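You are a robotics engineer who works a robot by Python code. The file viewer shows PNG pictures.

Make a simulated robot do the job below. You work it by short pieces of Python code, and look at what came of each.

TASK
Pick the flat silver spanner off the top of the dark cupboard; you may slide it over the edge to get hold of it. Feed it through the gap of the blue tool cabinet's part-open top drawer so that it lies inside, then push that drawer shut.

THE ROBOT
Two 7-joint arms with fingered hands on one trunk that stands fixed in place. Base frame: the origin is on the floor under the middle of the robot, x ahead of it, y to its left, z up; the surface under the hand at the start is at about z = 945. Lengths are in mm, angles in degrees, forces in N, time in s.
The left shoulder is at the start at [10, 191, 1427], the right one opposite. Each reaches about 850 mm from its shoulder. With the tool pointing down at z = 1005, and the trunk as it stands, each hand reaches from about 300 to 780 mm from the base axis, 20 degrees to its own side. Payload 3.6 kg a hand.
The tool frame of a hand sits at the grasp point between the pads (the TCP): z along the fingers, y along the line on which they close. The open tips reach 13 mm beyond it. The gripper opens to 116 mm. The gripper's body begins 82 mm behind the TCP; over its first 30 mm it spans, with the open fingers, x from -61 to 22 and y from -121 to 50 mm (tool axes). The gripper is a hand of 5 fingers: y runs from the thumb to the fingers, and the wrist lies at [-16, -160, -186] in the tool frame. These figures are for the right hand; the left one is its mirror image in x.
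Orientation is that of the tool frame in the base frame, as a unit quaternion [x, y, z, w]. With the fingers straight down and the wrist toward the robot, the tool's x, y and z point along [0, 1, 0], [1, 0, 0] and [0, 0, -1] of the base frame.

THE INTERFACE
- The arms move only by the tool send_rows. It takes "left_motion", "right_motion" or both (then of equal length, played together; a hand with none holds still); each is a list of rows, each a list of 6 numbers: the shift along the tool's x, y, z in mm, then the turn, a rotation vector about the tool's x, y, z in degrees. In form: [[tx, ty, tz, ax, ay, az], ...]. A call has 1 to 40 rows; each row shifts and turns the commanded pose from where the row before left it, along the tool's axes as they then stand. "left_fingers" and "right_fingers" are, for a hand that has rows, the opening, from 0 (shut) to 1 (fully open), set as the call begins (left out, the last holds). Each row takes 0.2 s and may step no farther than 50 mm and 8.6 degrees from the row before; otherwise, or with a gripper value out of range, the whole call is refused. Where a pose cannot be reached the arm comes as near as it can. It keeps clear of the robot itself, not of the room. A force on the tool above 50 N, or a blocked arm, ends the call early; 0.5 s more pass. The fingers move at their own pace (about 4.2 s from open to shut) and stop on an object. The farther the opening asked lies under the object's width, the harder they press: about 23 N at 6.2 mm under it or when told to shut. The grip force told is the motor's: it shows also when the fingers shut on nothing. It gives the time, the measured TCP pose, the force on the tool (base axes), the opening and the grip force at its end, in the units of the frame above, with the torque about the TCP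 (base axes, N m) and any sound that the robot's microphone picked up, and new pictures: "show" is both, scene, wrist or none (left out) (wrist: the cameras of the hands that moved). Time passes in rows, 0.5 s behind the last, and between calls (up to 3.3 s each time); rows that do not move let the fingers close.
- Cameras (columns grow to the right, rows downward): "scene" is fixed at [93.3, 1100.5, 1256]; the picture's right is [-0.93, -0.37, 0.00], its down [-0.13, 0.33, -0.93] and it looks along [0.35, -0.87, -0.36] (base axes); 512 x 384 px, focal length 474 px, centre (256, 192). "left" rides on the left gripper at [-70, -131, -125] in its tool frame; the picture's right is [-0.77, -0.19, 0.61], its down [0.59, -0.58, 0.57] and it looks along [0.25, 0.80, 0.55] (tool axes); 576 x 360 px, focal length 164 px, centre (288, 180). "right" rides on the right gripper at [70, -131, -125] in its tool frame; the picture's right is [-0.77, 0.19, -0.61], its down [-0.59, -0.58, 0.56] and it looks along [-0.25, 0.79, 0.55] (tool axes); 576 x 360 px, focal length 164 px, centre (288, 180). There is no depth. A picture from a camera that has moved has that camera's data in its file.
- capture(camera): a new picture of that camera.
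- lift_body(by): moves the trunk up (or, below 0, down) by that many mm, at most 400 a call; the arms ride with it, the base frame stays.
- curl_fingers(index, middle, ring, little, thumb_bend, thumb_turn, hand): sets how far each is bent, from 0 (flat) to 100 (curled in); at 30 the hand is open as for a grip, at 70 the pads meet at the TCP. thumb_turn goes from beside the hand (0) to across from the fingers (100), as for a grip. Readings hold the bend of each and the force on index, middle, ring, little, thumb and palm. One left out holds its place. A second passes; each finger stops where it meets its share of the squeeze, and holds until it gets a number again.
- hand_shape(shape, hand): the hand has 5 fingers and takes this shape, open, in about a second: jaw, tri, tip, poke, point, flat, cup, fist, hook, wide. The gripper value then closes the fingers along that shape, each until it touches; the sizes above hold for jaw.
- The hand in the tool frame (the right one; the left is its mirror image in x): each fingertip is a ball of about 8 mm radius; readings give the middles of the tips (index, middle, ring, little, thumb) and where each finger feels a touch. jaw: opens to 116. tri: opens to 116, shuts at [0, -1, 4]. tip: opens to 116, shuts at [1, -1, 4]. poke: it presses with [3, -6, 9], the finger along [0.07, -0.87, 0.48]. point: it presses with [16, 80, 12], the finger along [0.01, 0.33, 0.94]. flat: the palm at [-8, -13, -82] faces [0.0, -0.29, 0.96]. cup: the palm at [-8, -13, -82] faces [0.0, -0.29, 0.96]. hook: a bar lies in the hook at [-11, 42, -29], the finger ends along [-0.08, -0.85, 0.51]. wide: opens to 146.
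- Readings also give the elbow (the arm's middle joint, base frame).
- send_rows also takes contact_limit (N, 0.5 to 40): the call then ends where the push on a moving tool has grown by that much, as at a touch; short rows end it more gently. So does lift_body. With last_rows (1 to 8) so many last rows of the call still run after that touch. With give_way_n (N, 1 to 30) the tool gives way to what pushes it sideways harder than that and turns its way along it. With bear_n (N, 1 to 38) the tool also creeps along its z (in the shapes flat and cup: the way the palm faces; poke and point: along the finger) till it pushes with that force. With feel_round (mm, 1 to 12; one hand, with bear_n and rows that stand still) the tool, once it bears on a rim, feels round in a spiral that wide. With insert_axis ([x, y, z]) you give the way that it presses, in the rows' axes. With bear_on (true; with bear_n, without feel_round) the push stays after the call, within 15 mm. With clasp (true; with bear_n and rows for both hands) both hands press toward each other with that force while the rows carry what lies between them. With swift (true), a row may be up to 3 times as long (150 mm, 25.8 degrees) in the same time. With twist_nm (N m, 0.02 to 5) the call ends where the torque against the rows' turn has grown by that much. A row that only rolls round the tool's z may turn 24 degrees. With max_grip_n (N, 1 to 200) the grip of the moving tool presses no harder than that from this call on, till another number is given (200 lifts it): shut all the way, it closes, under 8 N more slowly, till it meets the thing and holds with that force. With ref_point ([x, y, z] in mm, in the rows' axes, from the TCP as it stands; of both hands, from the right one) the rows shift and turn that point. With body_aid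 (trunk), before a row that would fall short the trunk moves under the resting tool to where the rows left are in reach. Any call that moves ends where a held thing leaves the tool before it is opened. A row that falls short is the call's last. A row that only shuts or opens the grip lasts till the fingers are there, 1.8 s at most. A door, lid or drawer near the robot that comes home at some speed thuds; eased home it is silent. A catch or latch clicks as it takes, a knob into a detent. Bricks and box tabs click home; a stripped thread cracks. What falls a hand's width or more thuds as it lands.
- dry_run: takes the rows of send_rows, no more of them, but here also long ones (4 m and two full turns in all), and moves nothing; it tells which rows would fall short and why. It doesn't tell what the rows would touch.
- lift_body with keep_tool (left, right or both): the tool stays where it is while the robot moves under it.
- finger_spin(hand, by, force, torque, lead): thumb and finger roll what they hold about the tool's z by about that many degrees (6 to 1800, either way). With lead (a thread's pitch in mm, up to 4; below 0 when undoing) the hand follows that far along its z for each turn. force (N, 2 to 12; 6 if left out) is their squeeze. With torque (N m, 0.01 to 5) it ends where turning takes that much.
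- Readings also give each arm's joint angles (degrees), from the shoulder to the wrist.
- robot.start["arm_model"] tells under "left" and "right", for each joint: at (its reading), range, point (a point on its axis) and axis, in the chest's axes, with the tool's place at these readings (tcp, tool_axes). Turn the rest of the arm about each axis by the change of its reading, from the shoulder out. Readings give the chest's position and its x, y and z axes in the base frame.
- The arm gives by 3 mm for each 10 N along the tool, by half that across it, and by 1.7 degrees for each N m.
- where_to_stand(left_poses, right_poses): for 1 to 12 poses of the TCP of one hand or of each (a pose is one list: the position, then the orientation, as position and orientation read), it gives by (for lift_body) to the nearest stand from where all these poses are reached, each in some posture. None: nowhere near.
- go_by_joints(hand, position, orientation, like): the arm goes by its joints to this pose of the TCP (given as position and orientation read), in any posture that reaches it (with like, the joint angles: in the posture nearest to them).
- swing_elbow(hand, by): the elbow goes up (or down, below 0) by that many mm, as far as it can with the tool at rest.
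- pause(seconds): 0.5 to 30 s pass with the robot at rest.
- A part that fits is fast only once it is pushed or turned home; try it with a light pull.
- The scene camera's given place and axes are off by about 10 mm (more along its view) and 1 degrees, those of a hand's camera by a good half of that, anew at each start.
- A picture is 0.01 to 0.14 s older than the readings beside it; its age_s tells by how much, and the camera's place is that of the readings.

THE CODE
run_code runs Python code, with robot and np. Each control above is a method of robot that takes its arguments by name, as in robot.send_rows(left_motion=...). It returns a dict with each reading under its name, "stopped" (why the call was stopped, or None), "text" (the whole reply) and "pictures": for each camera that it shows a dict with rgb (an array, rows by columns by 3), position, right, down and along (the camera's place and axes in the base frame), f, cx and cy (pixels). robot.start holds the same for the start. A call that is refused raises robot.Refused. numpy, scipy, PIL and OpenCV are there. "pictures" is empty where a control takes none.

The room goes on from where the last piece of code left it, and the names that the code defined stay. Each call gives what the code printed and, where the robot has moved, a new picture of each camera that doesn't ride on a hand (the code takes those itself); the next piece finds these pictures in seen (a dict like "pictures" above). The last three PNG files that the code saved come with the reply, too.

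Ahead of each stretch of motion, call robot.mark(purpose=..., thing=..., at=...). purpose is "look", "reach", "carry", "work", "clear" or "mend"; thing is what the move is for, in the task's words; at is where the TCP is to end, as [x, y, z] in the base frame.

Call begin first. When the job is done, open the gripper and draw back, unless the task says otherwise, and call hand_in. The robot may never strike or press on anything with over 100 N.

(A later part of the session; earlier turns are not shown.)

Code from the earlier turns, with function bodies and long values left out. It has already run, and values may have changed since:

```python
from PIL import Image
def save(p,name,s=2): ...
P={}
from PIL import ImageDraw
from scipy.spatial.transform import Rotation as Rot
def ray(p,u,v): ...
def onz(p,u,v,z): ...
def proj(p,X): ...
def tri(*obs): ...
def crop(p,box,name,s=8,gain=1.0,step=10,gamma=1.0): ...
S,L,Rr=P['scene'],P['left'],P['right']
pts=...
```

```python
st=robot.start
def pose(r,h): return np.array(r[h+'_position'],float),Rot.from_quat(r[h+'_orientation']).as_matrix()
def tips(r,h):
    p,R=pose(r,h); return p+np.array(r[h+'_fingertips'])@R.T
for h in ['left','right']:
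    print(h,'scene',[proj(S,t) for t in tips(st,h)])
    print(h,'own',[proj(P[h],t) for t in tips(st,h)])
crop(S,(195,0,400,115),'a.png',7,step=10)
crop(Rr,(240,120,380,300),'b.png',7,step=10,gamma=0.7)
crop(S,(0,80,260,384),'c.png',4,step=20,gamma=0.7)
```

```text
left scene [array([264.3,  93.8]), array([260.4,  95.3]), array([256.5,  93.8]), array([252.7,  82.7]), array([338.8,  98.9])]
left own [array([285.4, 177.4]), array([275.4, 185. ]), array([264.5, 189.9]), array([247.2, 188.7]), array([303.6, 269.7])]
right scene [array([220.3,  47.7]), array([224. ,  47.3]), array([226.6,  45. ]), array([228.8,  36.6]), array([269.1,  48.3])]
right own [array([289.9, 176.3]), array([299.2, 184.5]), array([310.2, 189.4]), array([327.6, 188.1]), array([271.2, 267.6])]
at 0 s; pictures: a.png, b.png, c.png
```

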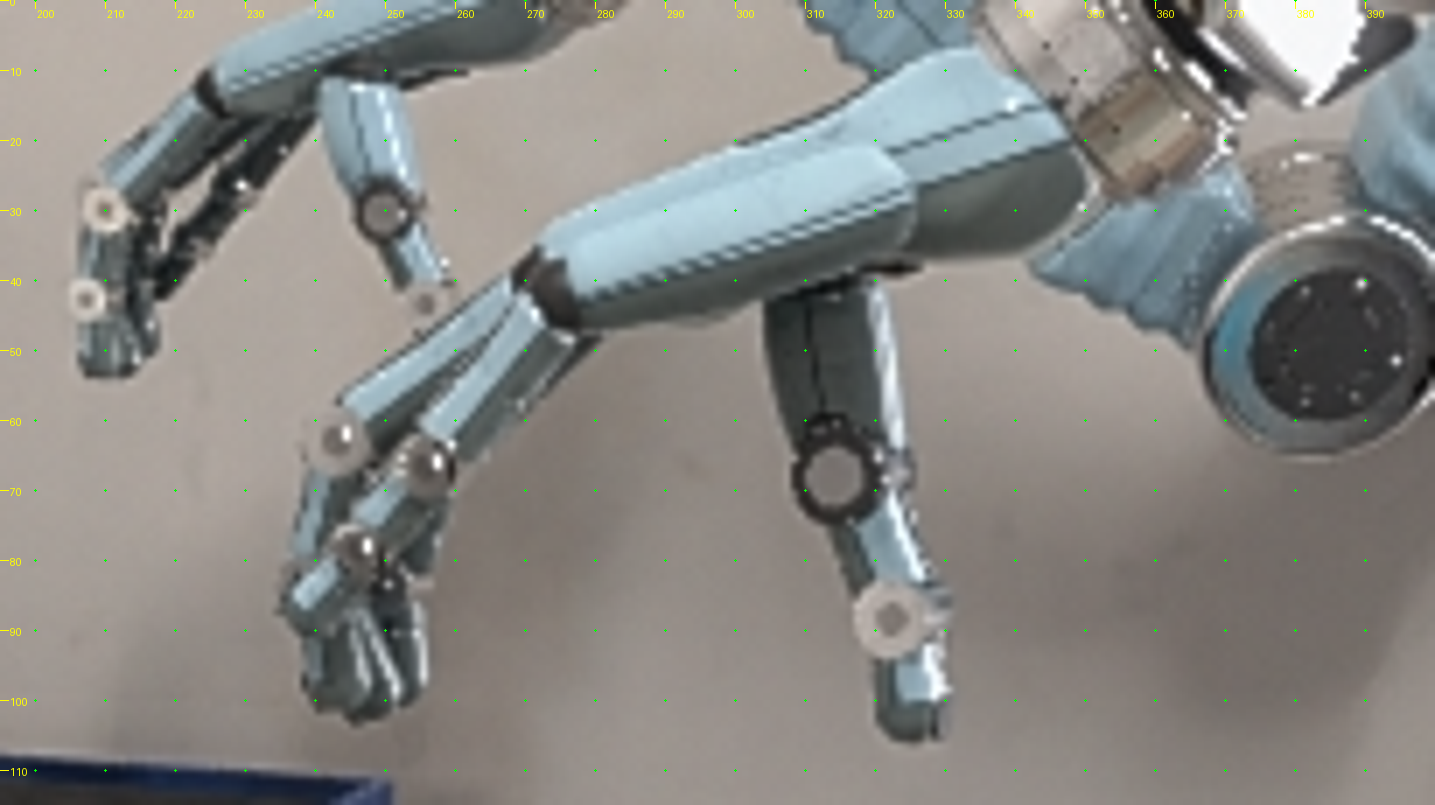

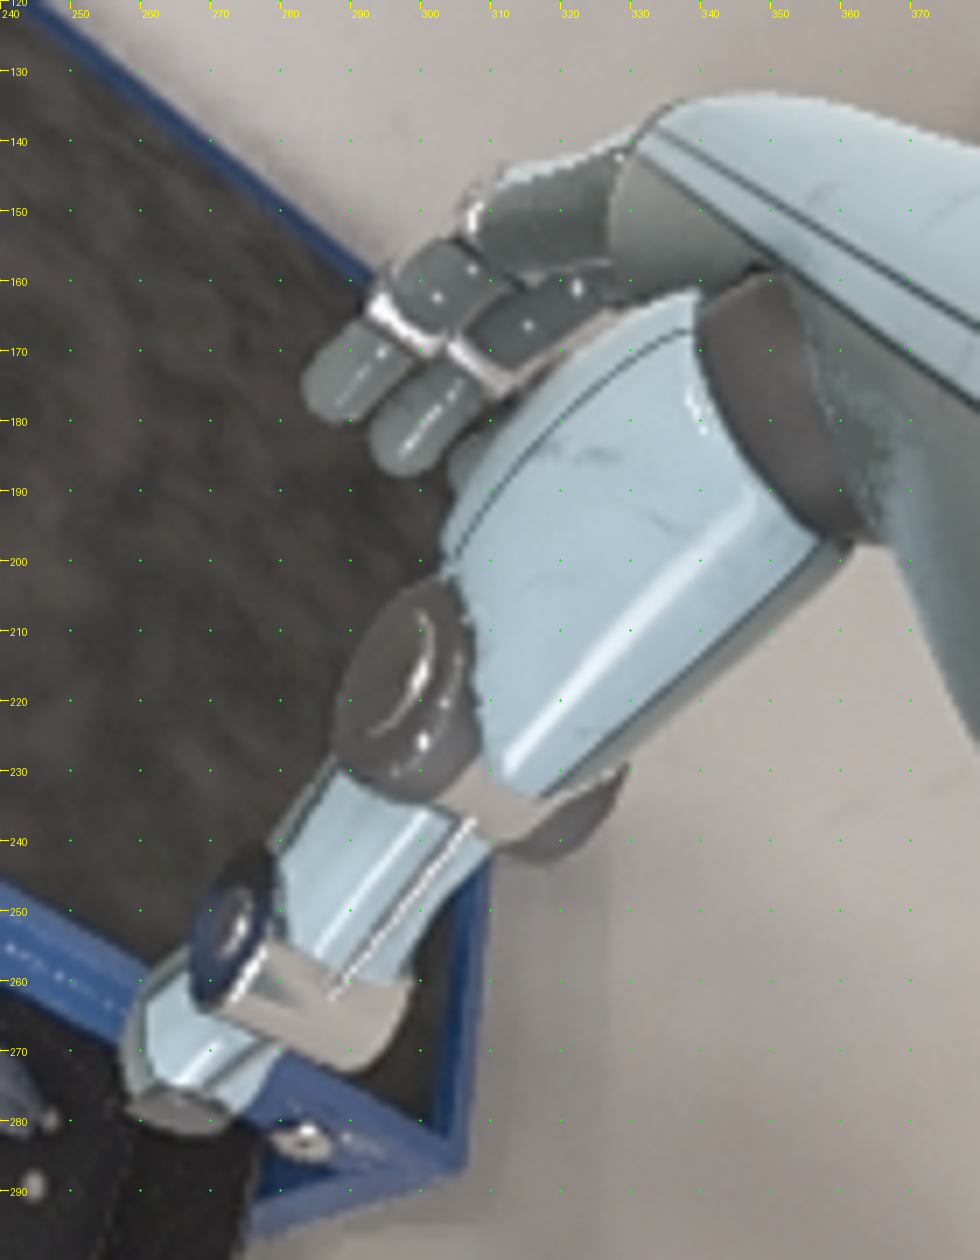

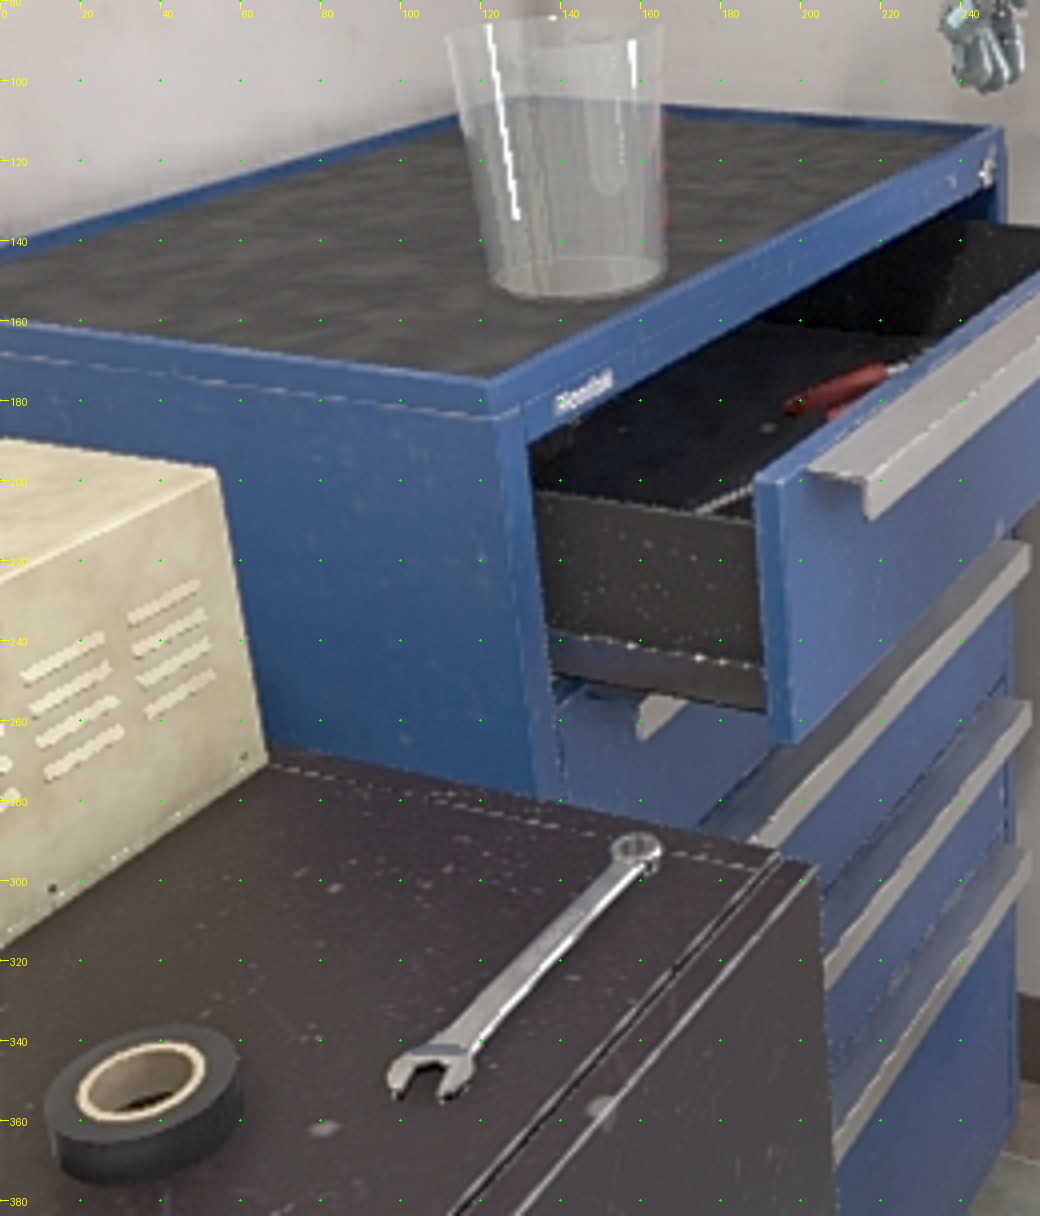

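```python
from scipy.optimize import least_squares
PIC={'S':(S,'scene'),'L0':(L,'left'),'R0':(Rr,'right')}
def corr(p,c):
    M=np.array([p['right'],p['down'],p['along']],float).T
    M2=M@Rot.from_rotvec(np.radians(c[3:6])).as_matrix()
    q=dict(p); q['position']=np.array(p['position'])+M@c[:3]; q['right'],q['down'],q['along']=M2.T
    return q
# structured params
par=dict(cx=650,cy=398,cyaw=0,cW=720,cD=460,cH=955,op=148,dzt=921,dzb=780,dy=22,hy=47,hx=34,hz=917,hzb=896,th=16,
         ux=432,uy=478,uyaw=0,uH=792,fz=800)
free={'ring':[503,512,800],'tape':[562,722,815],'sdtip':[660,100,803],'plh':[680,-60,808],'lock':[660,-270,935],'sdend':[680,300,815],'sdcol':[680,200,815],'pltip':[680,-220,805]}
flat={'box':[723,496],'spot1':[520,700],'spot2':[432,660]}
def cab(q,a,b,z):
    c,s=np.cos(np.radians(q['cyaw'])),np.sin(np.radians(q['cyaw'])); return np.array([q['cx']+a*c-b*s,q['cy']+a*s+b*c,z])
def cup(q,a,b,z):
    c,s=np.cos(np.radians(q['uyaw'])),np.sin(np.radians(q['uyaw'])); return np.array([q['ux']+a*c-b*s,q['uy']+a*s+b*c,z])
tl,tr=tips(st,'left'),tips(st,'right')
def model(q):
    m={'cabFL':cab(q,0,0,q['cH']),'cabFR':cab(q,0,-q['cW'],q['cH']),'cabBR':cab(q,q['cD'],-q['cW'],q['cH']),'cabBL':cab(q,q['cD'],0,q['cH']),
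    'cabFL0':cab(q,0,0,0),'cabFR0':cab(q,0,-q['cW'],0),
    'dLT':cab(q,-q['op'],-q['dy'],q['dzt']),'dLTi':cab(q,-q['op']+q['th'],-q['dy'],q['dzt']),'dLB':cab(q,-q['op'],-q['dy'],q['dzb']),
    'dRT':cab(q,-q['op'],-q['cW']+q['dy'],q['dzt']),'dRTi':cab(q,-q['op']+q['th'],-q['cW']+q['dy'],q['dzt']),'dRB':cab(q,-q['op'],-q['cW']+q['dy'],q['dzb']),
    'hL':cab(q,-q['op']-q['hx'],-q['hy'],q['hz']),'hLb':cab(q,-q['op']-q['hx'],-q['hy'],q['hzb']),'hLr':cab(q,-q['op'],-q['hy'],q['hz']),
    'hR':cab(q,-q['op']-q['hx'],-q['cW']+q['hy'],q['hz']),
    'u0':cup(q,0,0,q['uH']-2),'u00':cup(q,0,0,2),'u1':cup(q,0,800,q['uH']-2)}
    for i in range(5): m[f'tl{i}']=tl[i]; m[f'tr{i}']=tr[i]
    for k in free: m[k]=q[k]
    for k in flat: m[k]=np.r_[q[k],q['uH']]
    return m
OBS=[('S','tl0',250.5,96,1),('S','tl1',246.5,98,1),('S','tl2',242.5,96.5,1),('S','tl3',239,85.5,1),('S','tl4',324.8,101,1),('S','tr0',209.5,50.5,1),
('L0','tl0',280.5,179.8,1.5),('L0','tl1',270.8,186.8,1.5),('L0','tl2',259,191.5,1.5),('L0','tl4',298,279,4),('R0','tr0',288,175.5,1.5),('R0','tr1',297.7,183,1.5),('R0','tr4',268,270,4),
('S','cabFL',122,176,1),('L0','cabFL',285.5,174.5,1),('S','cabFR',250.5,111.5,1),('R0','cabFR',306.5,286.5,1.5),('S','cabBR',130,104,2),('L0','cabBR',381,26.5,1),('R0','cabBL',177,63,1),('L0','cabBL',269.5,129.5,1),
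('L0','cabFL0',378,260.5,1.5),('L0','cabFR0',488,201.5,1.5),('S','cabFR0',254.5,360,2),
('S','dLT',195,200.5,1),('L0','dLT',309.5,207.5,1),('S','dLTi',188.5,199.5,1),('L0','dLTi',307.8,203.3,1),('S','dLB',199,265.5,1),('L0','dLB',334.5,229,1),('S','dRT',291.5,129,1),('S','dRTi',287.5,128,1),('S','dRB',291,173,1),('L0','dRB',571.5,78.5,1.5),
('S','hL',216.5,199.5,1),('L0','hL',322.5,213,1),('S','hLb',217.5,210,1),('L0','hLb',327,217,1),('S','hLr',202,197.5,1),('L0','hLr',317.5,203,1),('S','hR',299.5,132.5,1.5),
('S','u0',204.3,296.5,1),('L0','u0',312.7,264,1),('L0','u00',385.5,299,1.5),
('S','ring',159,292,1),('L0','ring',296.5,246,1),('S','tape',35.5,350,1),('L0','tape',249,257.5,1),('S','box',67,270.5,1),('L0','box',289,200.5,1),
('S','spot1',81,362,1),('L0','spot1',258,268.5,1),('S','spot2',151.5,357,1.5),('L0','spot2',270.2,288.5,1.5),
('L0','sdtip',379.5,146.5,1),('R0','sdtip',147,226.5,1),('L0','plh',408.5,122,1),('R0','plh',193,245,1),('S','lock',247,123,1),('L0','lock',491.5,22,1),('R0','lock',283,283,1),
('L0','sdend',329,173,1),('R0','sdend',69,170,2),('L0','sdcol',348.7,162.5,1),('R0','sdcol',105.5,193,2),('L0','pltip',469,83,2),('R0','pltip',244,281,2)]
LINES=[('S','u0','u1',129,384,1),('S','u0','u1',170,336.7,1),('L0','u0','u1',207.7,324.5,1),('L0','u0','u1',243,304.7,1),('L0','u0','u1',159,355,2),('S','u0','u00',209.7,382,1),
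('R0','dLTi','dRTi',0,252.5,1),('R0','dLTi','dRTi',260,356,1),('R0','dLT','dRT',0,271,1),('R0','dLT','dRT',200,345.7,1),('R0','cabFL','cabFR',40,134.5,1),('R0','cabFL','cabFR',200,228.5,1.5),('R0','hL','hR',60,342.5,2),('R0','cabFL','cabBL',0,64,1.5),('S','cabFL','cabBL',0,161,1.5)]
def solve():
    keys=list(par)
    x0=np.r_[np.zeros(18),[par[k] for k in keys],np.concatenate([free[k] for k in free]),np.concatenate([flat[k] for k in flat])].astype(float)
    def unpack(x):
        C={'scene':x[:6],'left':x[6:12],'right':x[12:18]}; q=dict(zip(keys,x[18:])); i=18+len(keys)
        for k in free: q[k]=x[i:i+3]; i+=3
        for k in flat: q[k]=x[i:i+2]; i+=2
        return C,q
    def res(x):
        C,q=unpack(x); m=model(q); cam={k:corr(p,C[n]) for k,(p,n) in PIC.items()}
        r=[]
        for k,n,u,v,s in OBS: r+=list((proj(cam[k],m[n])-[u,v])/s)
        for k,a,b,u,v,s in LINES:
            o,d=ray(cam[k],u,v); n=np.cross(m[a]-o,m[b]-o); n/=np.linalg.norm(n)
            r.append(n@d/(d@cam[k]['along'])*cam[k]['f']/np.hypot(n@cam[k]['right'],n@cam[k]['down'])/s)
        r+=list(C['scene']/[8,8,15,.8,.8,.8])+list(C['left']/[4,4,6,.5,.5,.5])+list(C['right']/[4,4,6,.5,.5,.5])
        r.append((q['fz']+3-q['sdtip'][2])/2)
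        return np.array(r)
    sol=least_squares(res,x0,loss='soft_l1')
    C,q=unpack(sol.x); sd=np.sqrt(np.diag(np.linalg.pinv(sol.jac.T@sol.jac))); Cs,qs=unpack(sd)
    r=res(sol.x)
    for i,o in enumerate(OBS):
        if np.abs(r[2*i:2*i+2]).max()>1.6: print('res',o,r[2*i:2*i+2])
    print('lines',r[2*len(OBS):2*len(OBS)+len(LINES)])
    print(C)
    for k in q: print(k,np.round(q[k],1),'+-',np.round(qs[k],1))
    return C,q
C,q=solve()
Sc=corr(S,C['scene'])
for n,uv in {'ring':(159,292),'ringL':(152.7,292),'ringR':(165.5,293),'jawL':(98.5,352),'jawR':(111,353),'headL':(96.7,349),'headR':(118.5,347),'sh1L':(153,297),'sh1R':(159,297),'sh2L':(111,338),'sh2R':(119.5,338),'throat':(107.5,345.5)}.items(): print(n,onz(Sc,*uv,q['uH']+7))
```

```text
res ('L0', 'u00', 385.5, 299, 1.5) [1.2 2.4]
lines [-0.3 -0.3  0.9  0.1 -0.4 -0.5 -0.1  0.2 -0.4 -0.3  0.4  1.3  0.1 -1.2
 -0.2]
{'scene': array([13.3,  1.7, -4. ,  0.3,  0.5,  0.7]), 'left': array([ 6.3, -3.4,  4.8, -0.2,  0.1,  0.6]), 'right': array([ 2.1,  1. ,  1.4, -0.1,  0. , -0.3])}
cx 628.0 +- 2.3
cy 389.5 +- 2.7
cyaw 0.3 +- 0.3
cW 678.2 +- 4.7
cD 457.7 +- 5.2
cH 968.3 +- 1.9
op 140.5 +- 1.6
dzt 928.6 +- 1.8
dzb 787.2 +- 2.8
dy 23.7 +- 2.4
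hy 47.7 +- 2.7
hx 34.6 +- 1.2
hz 925.3 +- 1.9
hzb 903.4 +- 2.5
th 13.9 +- 0.9
ux 421.2 +- 2.4
uy 469.9 +- 3.1
uyaw -0.0 +- 0.5
uH 797.9 +- 2.8
fz 799.3 +- 6.9
ring [493.3 500.5 807.2] +- [3.1 3.3 3.3]
tape [558.5 709.6 824.2] +- [5.4 4.6 4.6]
sdtip [649.4  86.4 802.3] +- [4.1 2.7 6.6]
plh [659.7 -28.  807.2] +- [4.6 3.2 6.9]
lock [ 626.2 -239.8  942.9] +- [3.7 4.8 3.9]
sdend [666.2 275.9 826.4] +- [5.1 4.  6.7]
sdcol [664.3 198.6 814.3] +- [5.4 3.4 7.1]
pltip [ 637.8 -197.7  813.9] +- [ 8.1  9.3 13.2]
box [708.9 484.2] +- [4.7 3.5]
spot1 [507.7 683.4] +- [3.5 3.5]
spot2 [420.9 638.5] +- [3.3 3.8]
ring [495.3 497.4 804.9]
ringL [505.6 501.3 804.9]
ringR [483.  496.3 804.9]
jawL [492.4 663.4 804.9]
jawR [474.2 658.9 804.9]
headL [499.1 659.  804.9]
headR [472.2 644.2 804.9]
sh1L [496.6 514.5 804.9]
sh1R [486.9 511.  804.9]
sh2L [495.3 631.  804.9]
sh2R [483.3 626.6 804.9]
throat [489.3 647.1 804.9]
at 0 s; pictures: none, as the robot has not moved
```

```python
def ony(p,u,v,y):
    o,d=ray(p,u,v); return o+d*(y-o[1])/d[1]
pl,Rl=pose(st,'left')
for n,(u,v,dy) in {'MCP top':(272,33,20),'MCP':(273,41,45),'ringPIP':(243,62.5,36),'thumbMCP':(314,68,0),'thumbIP':(322.5,88.5,8),'thumb base back':(321,41,-10),'thumb base front':(304,43,-10),'palm under':(340,36,20),'wrist under':(349,27,15),'wrist top':(332,7,15),'back':(300,21,15),'flange low':(358,27,15),'w2':(370,20,15),'w3':(383,15,15)}.items():
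    print(n,Rl.T@(ony(Sc,u,v,pl[1]+dy)-pl))
pr,Rr_=pose(st,'right')
for n,(u,v,dy) in {'MCP':(224.5,13.5,20),'PIP':(210,29.5,18),'DIP':(207.3,42.7,18),'tMCP':(250,30.5,20),'tIP':(255.7,43,12)}.items():
    print('R',n,Rr_.T@(ony(Sc,u,v,pr[1]+dy)-pr))
R0=np.array([[0,1,0],[1,0,0],[0,0,-1]],float).T
def ori(yaw=0,pitch=0,roll=0):
    # pitch>0: wrist rises (turn about base y); roll about base x
    return Rot.from_euler('z',yaw,degrees=True).as_matrix()@Rot.from_euler('x',roll,degrees=True).as_matrix()@Rot.from_euler('y',pitch,degrees=True).as_matrix()@R0
print('wrist at pitch30',ori(0,30)@[16,-160,-186])
def PQ(p,R): return [float(v) for v in list(p)+list(Rot.from_matrix(R).as_quat())]
for name,ps in {'grasp':[PQ([490,578,810],ori(2))],'place':[PQ([545,150,815],ori(0,30))],'place2':[PQ([545,200,815],ori(0,20))],'all':[PQ([490,578,810],ori(2)),PQ([490,578,1000],ori(2)),PQ([545,180,815],ori(0,30)),PQ([545,180,1000],ori(0,30)),PQ([420,100,900],ori(0,-30)),PQ([620,100,900],ori(0,-30))]}.items():
    print(name,robot.where_to_stand(left_poses=ps)['text'])
Rc=corr(Rr,C['right']);Lc=corr(L,C['left'])
print('jug base',onz(Rc,134,144,958),onz(Sc,144,149,958), onz(Sc,166,148,958))
```

```text
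MCP top [  19.8   17.  -100.6]
MCP [ 44.9   6.7 -90. ]
ringPIP [ 35.8  60.9 -55.9]
thumbMCP [  0.  -47.7 -46.7]
thumbIP [  8.1 -64.8 -16. ]
thumb base back [-10.  -55.2 -87.7]
thumb base front [-10.1 -27.3 -84.4]
palm under [ 20.  -91.2 -96.8]
wrist under [  15.  -103.1 -109.4]
wrist top [  14.9  -76.  -137.6]
back [  14.9  -26.9 -118.2]
flange low [  15.  -116.5 -109.4]
w2 [  15.  -133.3 -119.1]
w3 [  15.  -151.4 -125.8]
R MCP [ 19.9  14.1 -87.4]
R PIP [ 17.9  57.2 -49.2]
R DIP [ 18.   66.4 -16.7]
R tMCP [ 19.9 -54.2 -47.3]
R tIP [ 12.  -66.1 -17.4]
wrist at pitch30 [-45.6  16.  241.1]
grasp by: -400.0
place by: -300.0
place2 by: -200.0
all by: -200.0
jug base [712.7 192.  958. ] [722.2 176.2 958. ] [677.2 150.9 958. ]
at 0 s; pictures: scene
```

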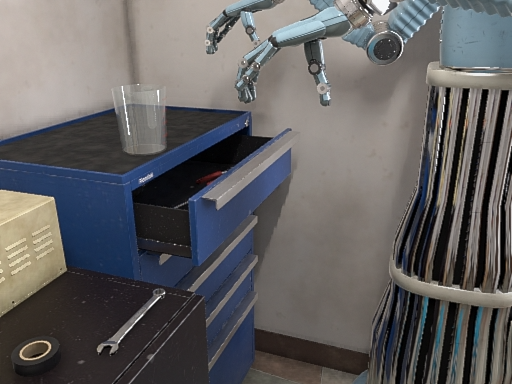

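```python
AM=st['arm_model']
def fk(h,qj,full=False):
    m=AM[h]; R=np.eye(3); t=np.zeros(3); pts=[]
    for a0,a,pt,ax in zip(m['at'],qj,m['point'],m['axis']):
        pt=np.array(pt); ax=np.array(ax)/np.linalg.norm(ax)
        pts.append(R@pt+t)
        Ri=Rot.from_rotvec(ax*np.radians(a-a0)).as_matrix()
        t=R@(pt-Ri@pt)+t; R=R@Ri
    p=R@np.array(m['tcp'])+t; Rt=R@np.array(m['tool_axes']).T
    return (p,Rt,np.array(pts)) if full else (p,Rt)
ch0=np.array(st['chest position']); CA0=np.array(st['chest axes']).T
def ik(h,p,R,q0,ch=ch0,CA=CA0,w=0.3):
    rg=np.array(AM[h]['range']); mid=rg.mean(1); half=(rg[:,1]-rg[:,0])/2
    pc=CA.T@(np.array(p)-ch); Rc_=CA.T@R
    def f(x):
        a,b=fk(h,x); return np.r_[a-pc,np.degrees(Rot.from_matrix(Rc_.T@b).as_rotvec())*3,w*((x-mid)/half)**3*3]
    s=least_squares(f,np.clip(q0,rg[:,0]+1,rg[:,1]-1),bounds=(rg[:,0],rg[:,1]))
    return s.x,np.linalg.norm(s.fun[:6]),ch+CA@fk(h,s.x,True)[2][3]
q0=np.array(st['left_joint angles'])
for dz in [-200,-280,-350]:
    print(dz); qq=q0
    for n,p,R in [('above',[490,578,920],ori(2)),('grasp',[490,578,810],ori(2)),('up',[510,500,980],ori(2,10)),('over',[545,200,1000],ori(0,25)),('in',[545,200,815],ori(0,25)),('in100',[545,100,815],ori(0,25)),('pre',[420,100,900],ori(0,-20)),('push',[610,100,880],ori(0,-20))]:
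        qq,e,el=ik('left',p,R,qq,ch0+[0,0,dz]); print(n,qq,round(e,1),el)
```

```text
-200
above [  3.9  62.3  13.4  74.1  74.9 -51.6 -22.1] 0.0 [  66.2  470.1 1085.7]
grasp [  9.   46.7  19.4  60.   68.2 -49.  -40.6] 0.0 [  93.7  422.7 1022.7]
up [ 17.7  83.8 -16.5  85.7  81.2 -51.9   5.9] 0.0 [  95.2  496.1 1195.4]
over [ 79.5  67.  -77.1  98.2  77.3 -67.8  51.9] 0.0 [ 263.3  406.8 1269.5]
in [ 53.8  53.3 -68.   87.   55.2 -59.3  51.4] 0.0 [ 261.   388.1 1134.3]
in100 [ 60.7  42.1 -74.2  85.7  51.6 -64.   63.4] 0.0 [ 300.5  330.2 1130.8]
pre [ -8.9  21.2 -33.7 134.8 -30.  -61.   42.6] 0.0 [ -6.3 289.3 926.4]
push [ 24.6  27.3 -37.1  99.  -16.9 -54.4  59. ] 0.0 [179.9 307.3 974.4]
-280
above [  3.3  72.5  13.6  78.3  80.6 -55.1 -15.1] 0.0 [  61.5  490.6 1057.3]
grasp [  4.7  58.1  14.   71.3  73.  -50.7 -26. ] 0.0 [ 70.7 459.2 986.7]
up [ 24.5  90.5 -16.6  85.8  87.9 -58.7   5.7] 0.0 [  97.1  497.  1157.7]
over [ 91.   69.5 -79.8  96.6  86.9 -72.6  48.3] 0.0 [ 256.6  401.9 1237.4]
in [ 64.5  60.5 -72.6  94.5  64.4 -62.9  53.6] 0.0 [ 266.5  402.3 1116. ]
in100 [ 72.2  48.5 -78.9  93.3  61.8 -66.7  66.2] 0.0 [ 311.2  342.8 1118. ]
pre [-18.2 -23.  -17.  144.  -16.2 -60.8 -14.4] 3.6 [-31.4  60.6 862.8]
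push [ 28.4  27.8 -31.3 108.5  -8.1 -65.2  49.5] 0.0 [200.1 308.5 908. ]
-350
above [  5.1  80.7  14.2  78.5  86.  -59.1 -12. ] 0.0 [  64.2  499.6 1032.1]
grasp [  3.3  67.6  13.2  76.7  77.6 -53.2 -18. ] 0.0 [ 62.7 481.8 961.4]
up [ 38.4  95.5 -24.6  83.   93.8 -64.7   4.2] 0.0 [ 103.1  492.2 1125.2]
over [100.8  69.9 -82.   91.9  94.2 -77.7  44.2] 0.0 [ 250.8  391.8 1204. ]
in [ 74.5  65.2 -75.7  97.7  73.  -66.1  52.9] 0.0 [ 265.4  406.8 1096.2]
in100 [ 82.2  52.7 -81.6  96.5  71.1 -68.8  65.8] 0.0 [ 311.4  346.8 1103.1]
pre [  1.6 -23.  -21.5 144.  -36.1 -81.   -6.5] 31.6 [ 55.2  59.5 790.3]
push [ 38.8  35.8 -34.5 114.1   1.5 -75.1  54.1] 0.0 [241.4 335.1 890.5]
at 0 s; pictures: none, as the robot has not moved
```

```python
qq=np.array(st['right_joint angles'])
for dz in [0,-100,-220]:
    qq,e,el=ik('right',pr,Rr_,qq,ch0+[0,0,dz]); print(dz,qq,round(e,1),el)
for n,p,R in [('pre',[380,-80,920],ori(0,0)),('pre',[400,-30,915],ori(15,-10)),('push',[560,-30,915],ori(15,-10))]:
    qq,e,el=ik('right',p,R,qq,ch0+[0,0,-220]); print(n,qq,round(e,1),el)
from scipy.spatial.transform import Slerp
from scipy.interpolate import PchipInterpolator
def rows_from(poses):
    rows=[]
    for (p0,R0_),(p1,R1) in zip(poses[:-1],poses[1:]):
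        rows.append([float(v) for v in np.r_[R0_.T@(np.array(p1)-p0),np.degrees(Rot.from_matrix(R0_.T@R1).as_rotvec())]])
    return rows
def path(wps,step=35,astep=6,ease=True,nmin=2):
    ps=np.array([w[0] for w in wps],float); Rs=Rot.from_matrix([w[1] for w in wps])
    d=[max(np.linalg.norm(ps[i+1]-ps[i])/step,np.degrees((Rs[i].inv()*Rs[i+1]).magnitude())/astep,1e-3) for i in range(len(ps)-1)]
    s=np.r_[0,np.cumsum(d)]
    n=max(nmin,int(np.ceil(s[-1]*(1.3 if ease else 1))))
    t=np.linspace(0,1,n+1)
    if ease:
        v=np.clip(np.minimum((np.arange(n)+.5),(n-np.arange(n)-.5))/max(1,n*0.22),0,1); t=np.r_[0,np.cumsum(v)]/v.sum()
    ss=np.clip(t*s[-1],0,s[-1]); f=PchipInterpolator(s,ps); sl=Slerp(s,Rs)
    return [(f(a),sl(a).as_matrix()) for a in ss]
def show(r,h='left'):
    print('stopped',r['stopped'],'t',r['clock'])
    for k in ['position','orientation','force','torque','gripper_width','grasp_force','bend','finger forces','fingertips','joint angles','elbow']:
        print(' ',k,r.get(h+'_'+k))
    print('  euler(yaw,roll,pitch)',Rot.from_matrix(pose(r,h)[1]@R0.T).as_euler('ZXY',degrees=True))
    for k in r:
        if not k.startswith(('left_','right_')) and k not in('stopped','text','clock','pictures'): print(' ',k,r[k])
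        elif k.startswith(h) and k not in st: print(' ',k,r[k])
pp=path([(pl,Rl),([488,578,1110],ori(2))])
print(len(pp),robot.dry_run(left_motion=rows_from(pp))['text'])
```

```text
0 [ 70.8  49.3 -73.8 105.2  33.6 -70.5  81.2] 0.0 [ 307.6 -350.6 1395.6]
-100 [ 88.1  55.2 -79.1 107.4  49.5 -70.5  80.9] 0.0 [ 306.4 -351.1 1386.5]
-220 [104.4  58.4 -80.4 102.   67.1 -71.9  72.3] 0.0 [ 287.2 -342.1 1344.3]
pre [ 123.7   20.3 -144.   144.    24.5  -71.4  172. ] 4.1 [ 313.5 -139.1 1377.5]
pre [  1.9  14.9 -33.5 140.8  -9.2 -79.8  23.5] 0.0 [  55.9 -258.3  897.7]
push [ 42.8  40.6 -52.8 112.3  10.8 -64.9  60.3] 0.0 [ 248.9 -350.8 1040.8]
12 every row is in reach
left fingertips at the last pose, as now bent (base frame): [[554.0, 570.0, 1106.0], [554.0, 589.0, 1106.0], [553.0, 607.0, 1111.0], [552.0, 623.0, 1131.0], [421.0, 574.0, 1107.0]]
at 0 s; pictures: scene
```

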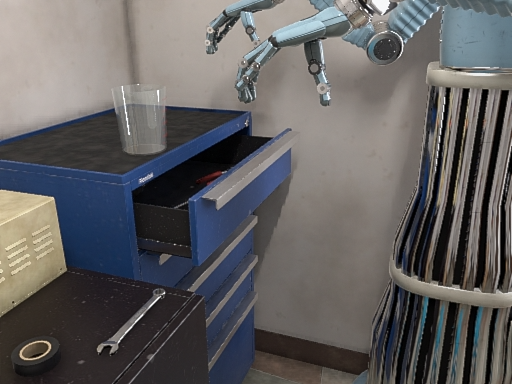

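```python
robot.mark(purpose='reach',thing='flat silver spanner',at=[490,578,810])
r=robot.send_rows(left_motion=rows_from(pp),left_fingers=0.40,show='both'); show(r); r1=r
L1,S1=r['pictures']['left'],r['pictures']['scene']
save(L1,'a.png',2)
if r['stopped'] is None:
    r=robot.lift_body(by=-220,keep_tool='right'); show(r); show(r,'right'); r2=r
    L2=robot.capture(camera='left')['pictures']['left']; save(L2,'b.png',2)
```

```text
stopped None t 2.7
  position [488.2, 577.1, 1110.4]
  orientation [0.696, 0.718, 0.0, 0.0]
  force [0.3, -0.5, -0.3]
  torque [0.0, -0.02, 0.01]
  gripper_width 46.9
  grasp_force 0.1
  bend [54.0, 54.0, 54.0, 54.0, 54.0, 100.0]
  finger forces [0.1, 0.0, 0.0, 0.0, 0.0, 0.1]
  fingertips [[-8.9, 31.5, 5.5], [9.7, 30.4, 4.4], [26.8, 31.9, 0.4], [44.2, 35.2, -16.3], [-0.8, -31.6, 4.4]]
  joint angles [2.2, 68.0, 4.7, 73.8, 82.5, -43.8, -20.7]
  elbow [58.7, 480.5, 1310.7]
  euler(yaw,roll,pitch) [1.8 0.  0. ]
  left joints allow a turn about the tool's z of [30.0, 0.0]
  trunk travel left (down, up) [-615.0, 147.0]
  chest position [3.0, -0.7, 1422.6]
  chest axes [[1.0, 0.0, -0.0061], [0.0, 1.0, -0.0003], [0.0061, 0.0003, 1.0]]
stopped None t 6.4
  position [487.2, 576.0, 890.9]
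  orientation [0.696, 0.718, 0.0, 0.0]
  force [0.4, 0.9, 0.0]
  torque [0.03, 0.03, -0.04]
  gripper_width 46.9
  grasp_force 0.1
  bend [54.0, 54.0, 54.0, 54.0, 54.0, 100.0]
  finger forces [0.0, 0.0, 0.1, 0.0, 0.0, 0.0]
  fingertips [[-8.9, 31.5, 5.5], [9.7, 30.4, 4.4], [26.8, 31.9, 0.4], [44.2, 35.2, -16.3], [-0.8, -31.6, 4.4]]
  joint angles [-0.4, 63.4, 17.0, 79.0, 77.2, -49.0, -20.8]
  elbow [62.2, 474.7, 1066.8]
  euler(yaw,roll,pitch) [1.8 0.  0. ]
  trunk travel left (down, up) [-395.0, 367.0]
  chest position [25.3, -0.1, 1202.1]
  chest axes [[0.9965, -0.0001, -0.083], [0.0, 1.0, -0.0003], [0.083, 0.0003, 0.9965]]
stopped None t 6.4
  position [594.6, -77.0, 1171.7]
  orientation [0.708, 0.706, -0.001, 0.001]
  force [1.0, -0.4, 0.9]
  torque [-0.01, 0.0, -0.02]
  gripper_width 115.9
  grasp_force 0.0
  bend [30.0, 30.0, 30.0, 30.0, 30.0, 98.0]
  finger forces [0.1, 0.0, 0.1, 0.1, 0.0, 0.1]
  fingertips [[9.1, 66.6, 4.8], [-10.0, 64.9, 5.1], [-28.2, 65.5, 0.2], [-44.3, 66.0, -20.3], [0.4, -66.7, 3.3]]
  joint angles [70.8, 26.8, -15.2, 106.0, 26.0, -115.4, 38.5]
  elbow [359.2, -253.3, 1129.1]
  euler(yaw,roll,pitch) [-0.2 -0.2 -0. ]
  trunk travel left (down, up) [-395.0, 367.0]
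  chest position [25.3, -0.1, 1202.1]
  chest axes [[0.9965, -0.0001, -0.083], [0.0, 1.0, -0.0003], [0.083, 0.0003, 0.9965]]
at 6 s; pictures: scene, a.png, b.png
```

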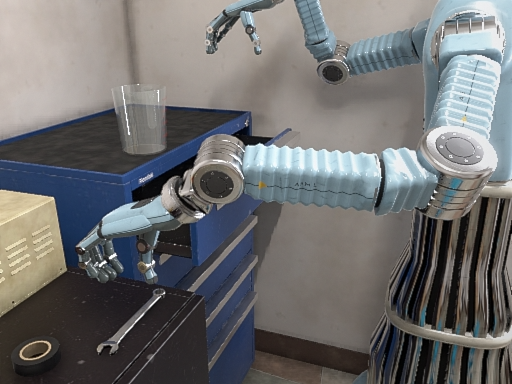

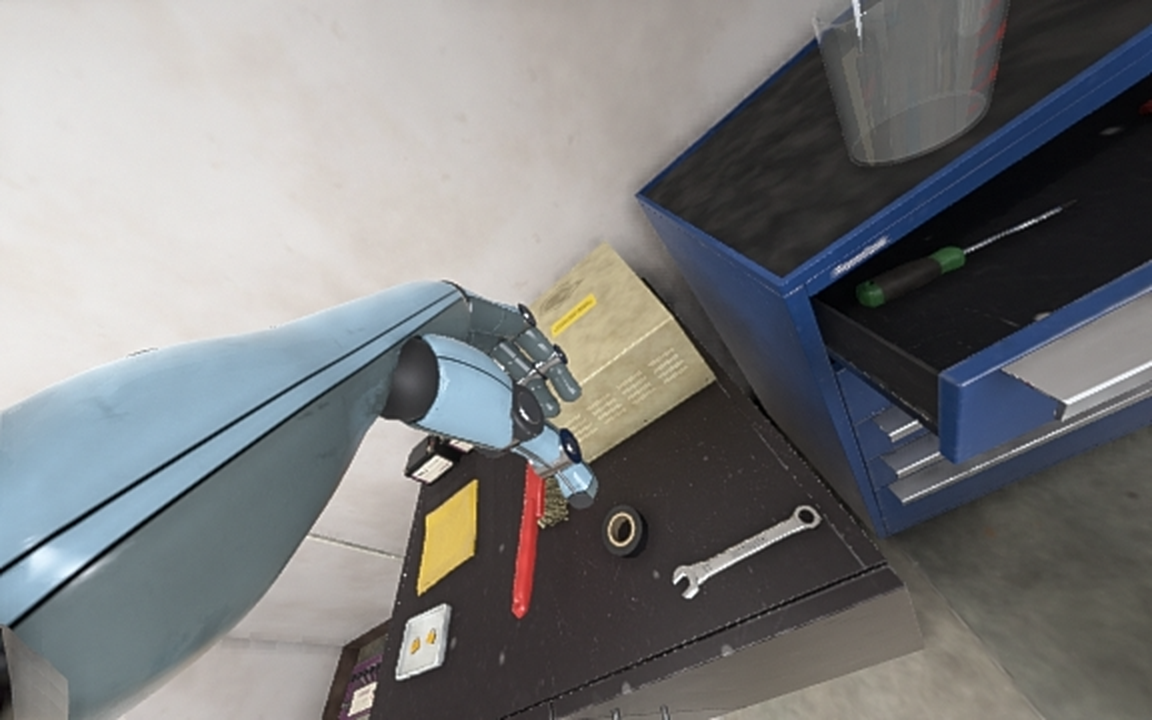

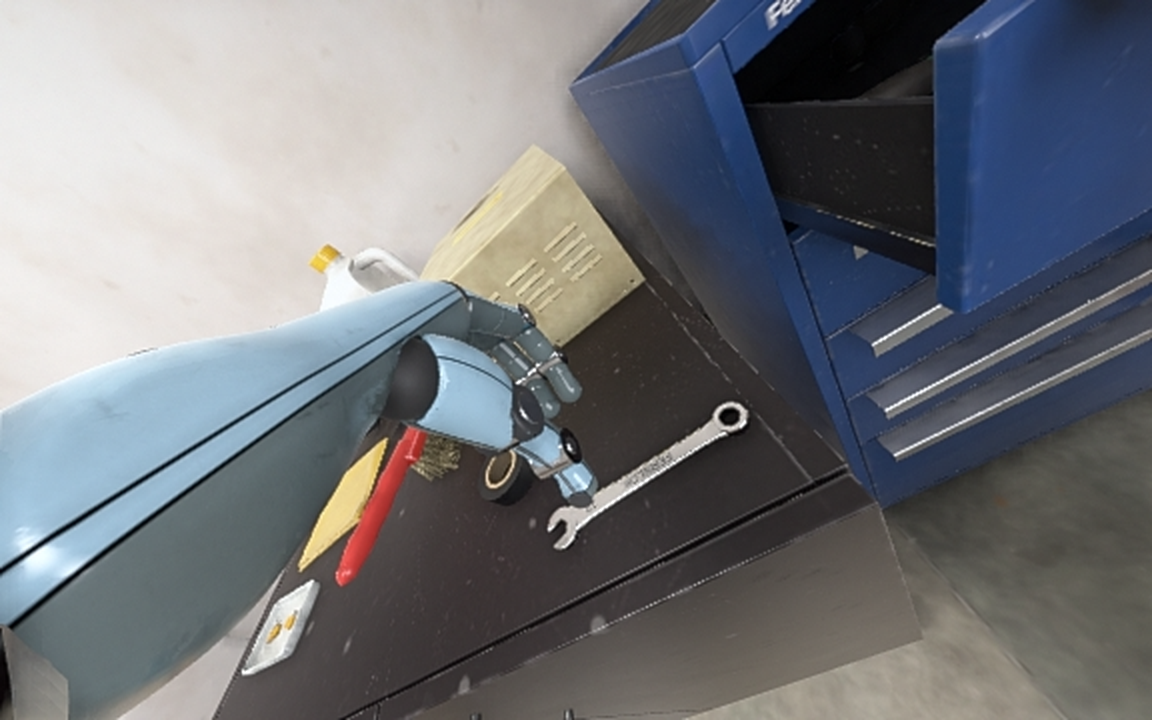

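```python
S2=seen['scene']
crop(L2,(230,170,450,330),'a.png',7,gamma=0.8)
crop(L1,(290,120,545,340),'b.png',6,gamma=0.8)
crop(S2,(60,130,260,300),'c.png',7,gamma=0.8)
```

```text
at 6 s; pictures: a.png, b.png, c.png
```

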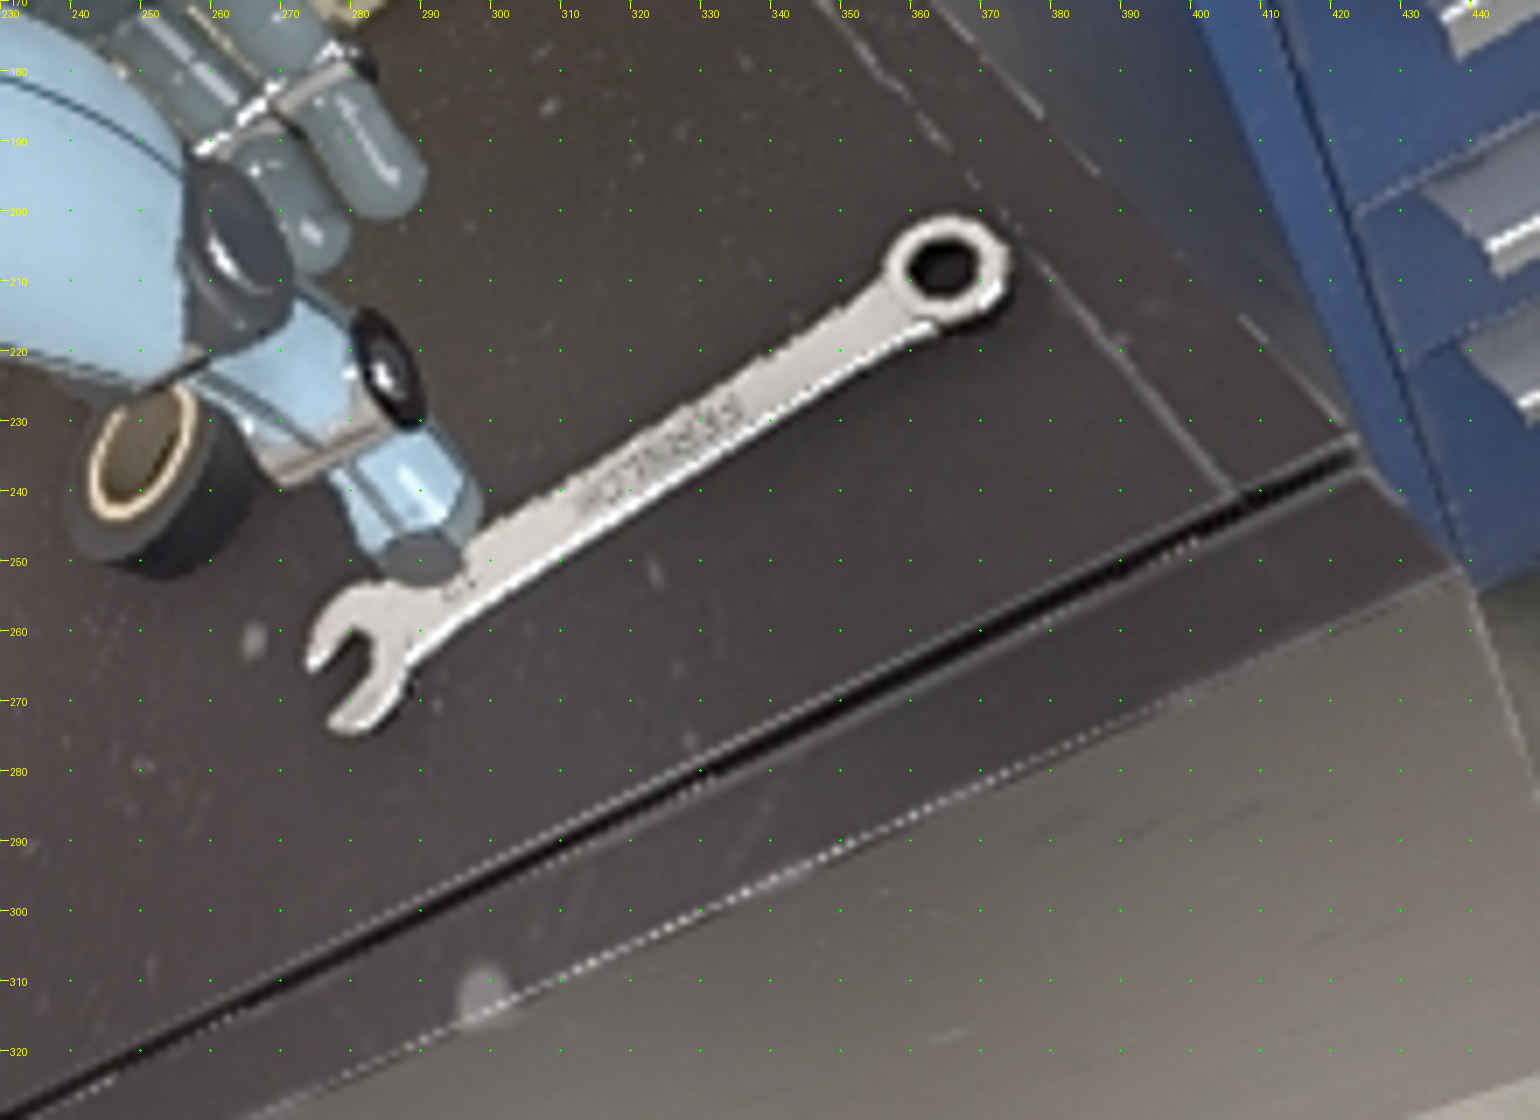

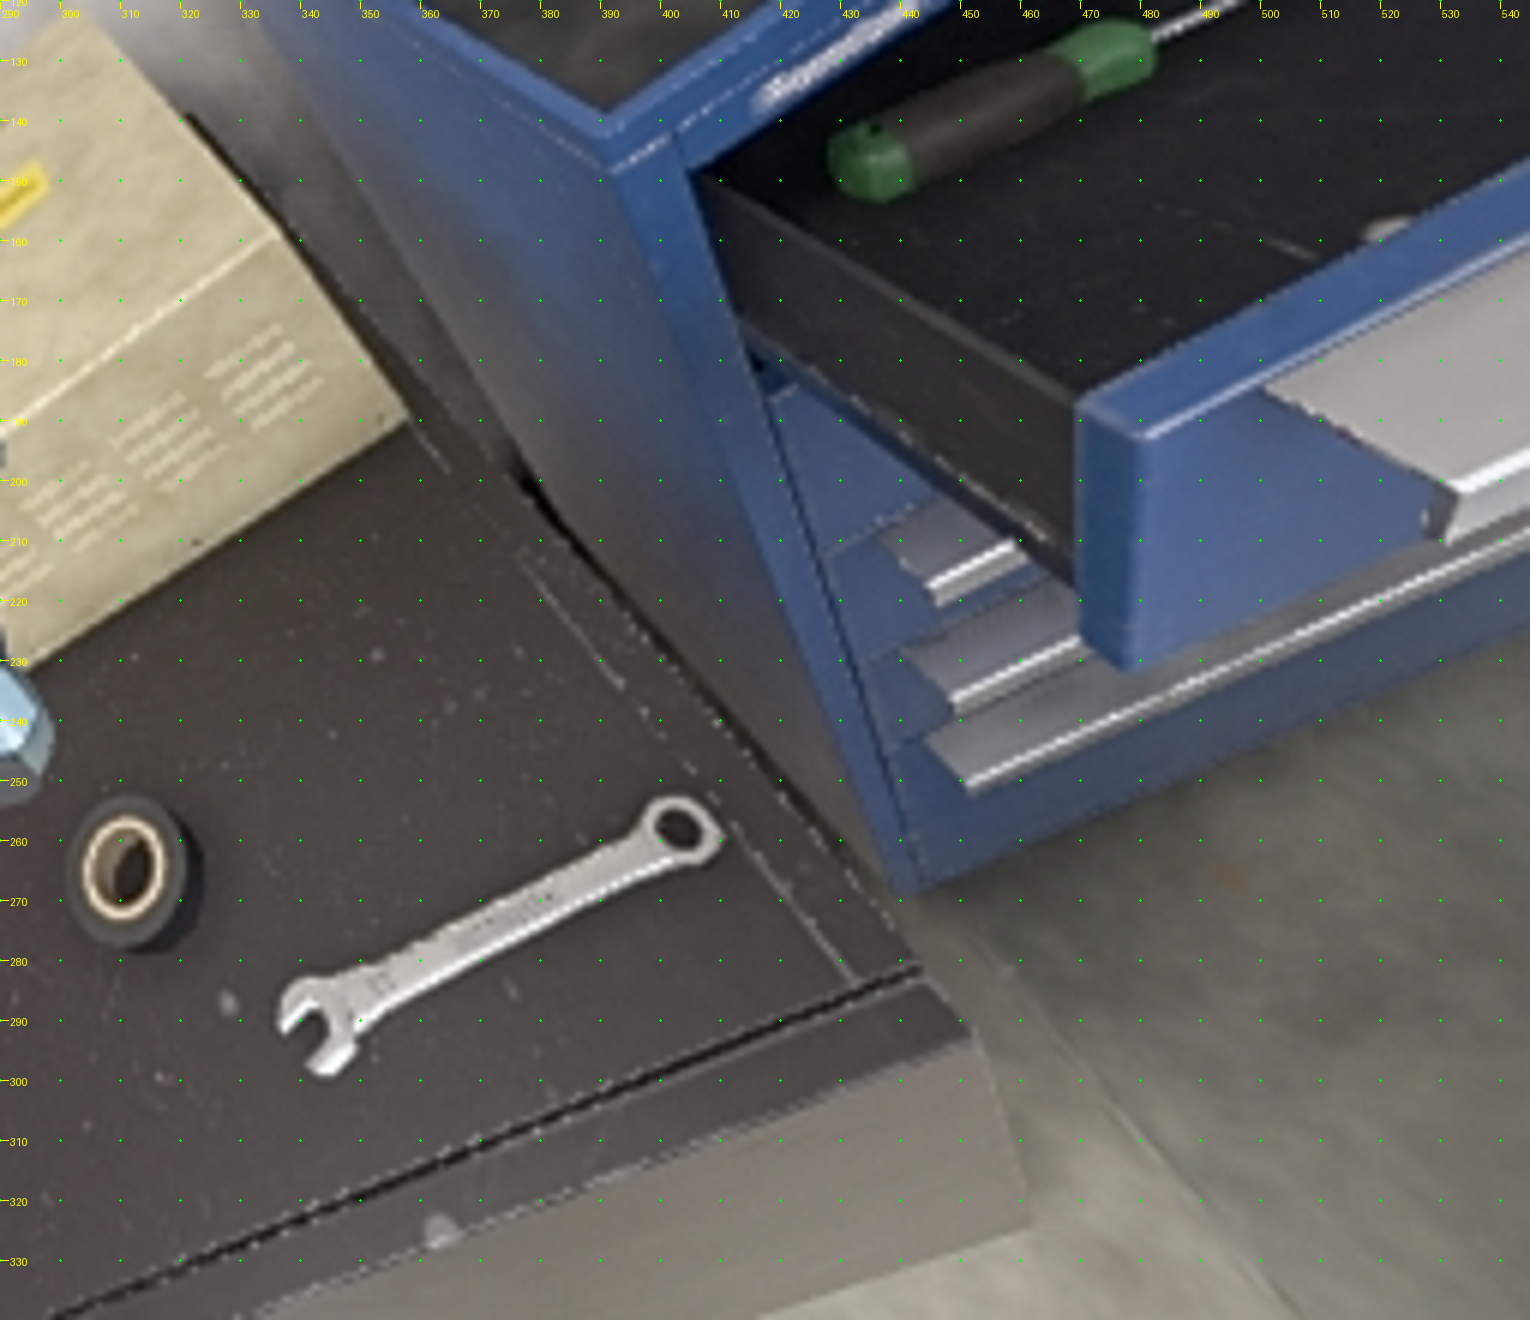

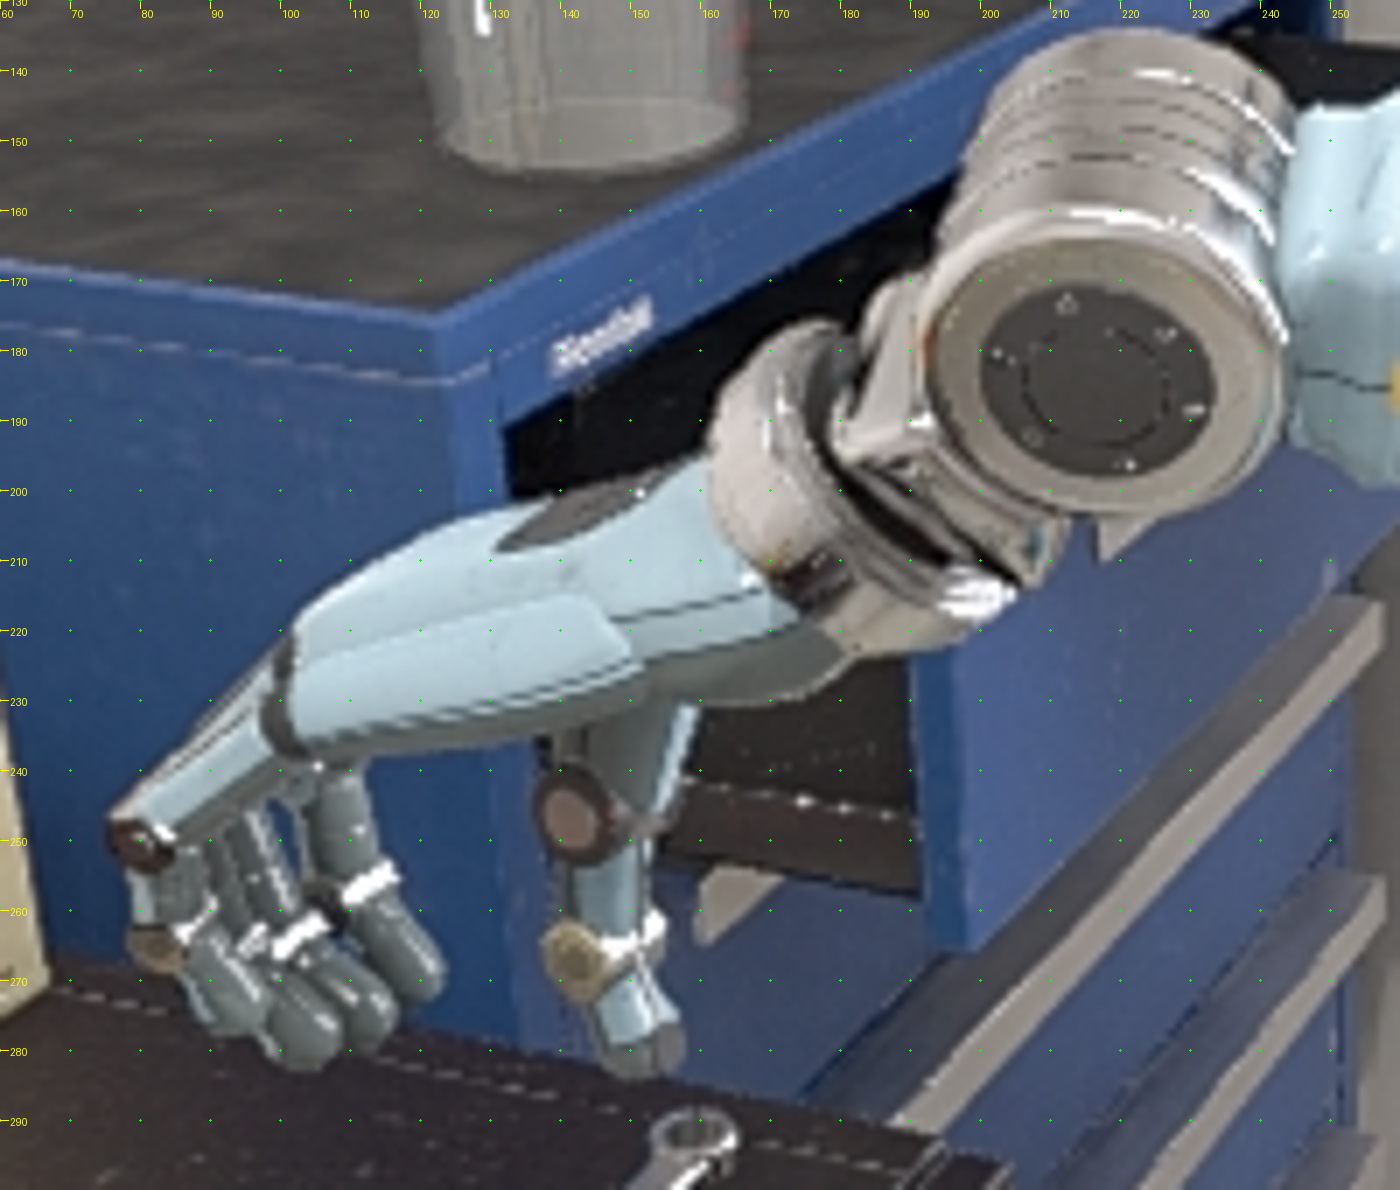

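```python
crop(L2,(275,0,510,180),'a.png',6,gamma=0.6)
crop(L2,(265,190,385,285),'b.png',12,gamma=1.2)
crop(S2,(90,280,175,362),'c.png',14,gamma=1.0)
```

```text
at 6 s; pictures: a.png, b.png, c.png
```

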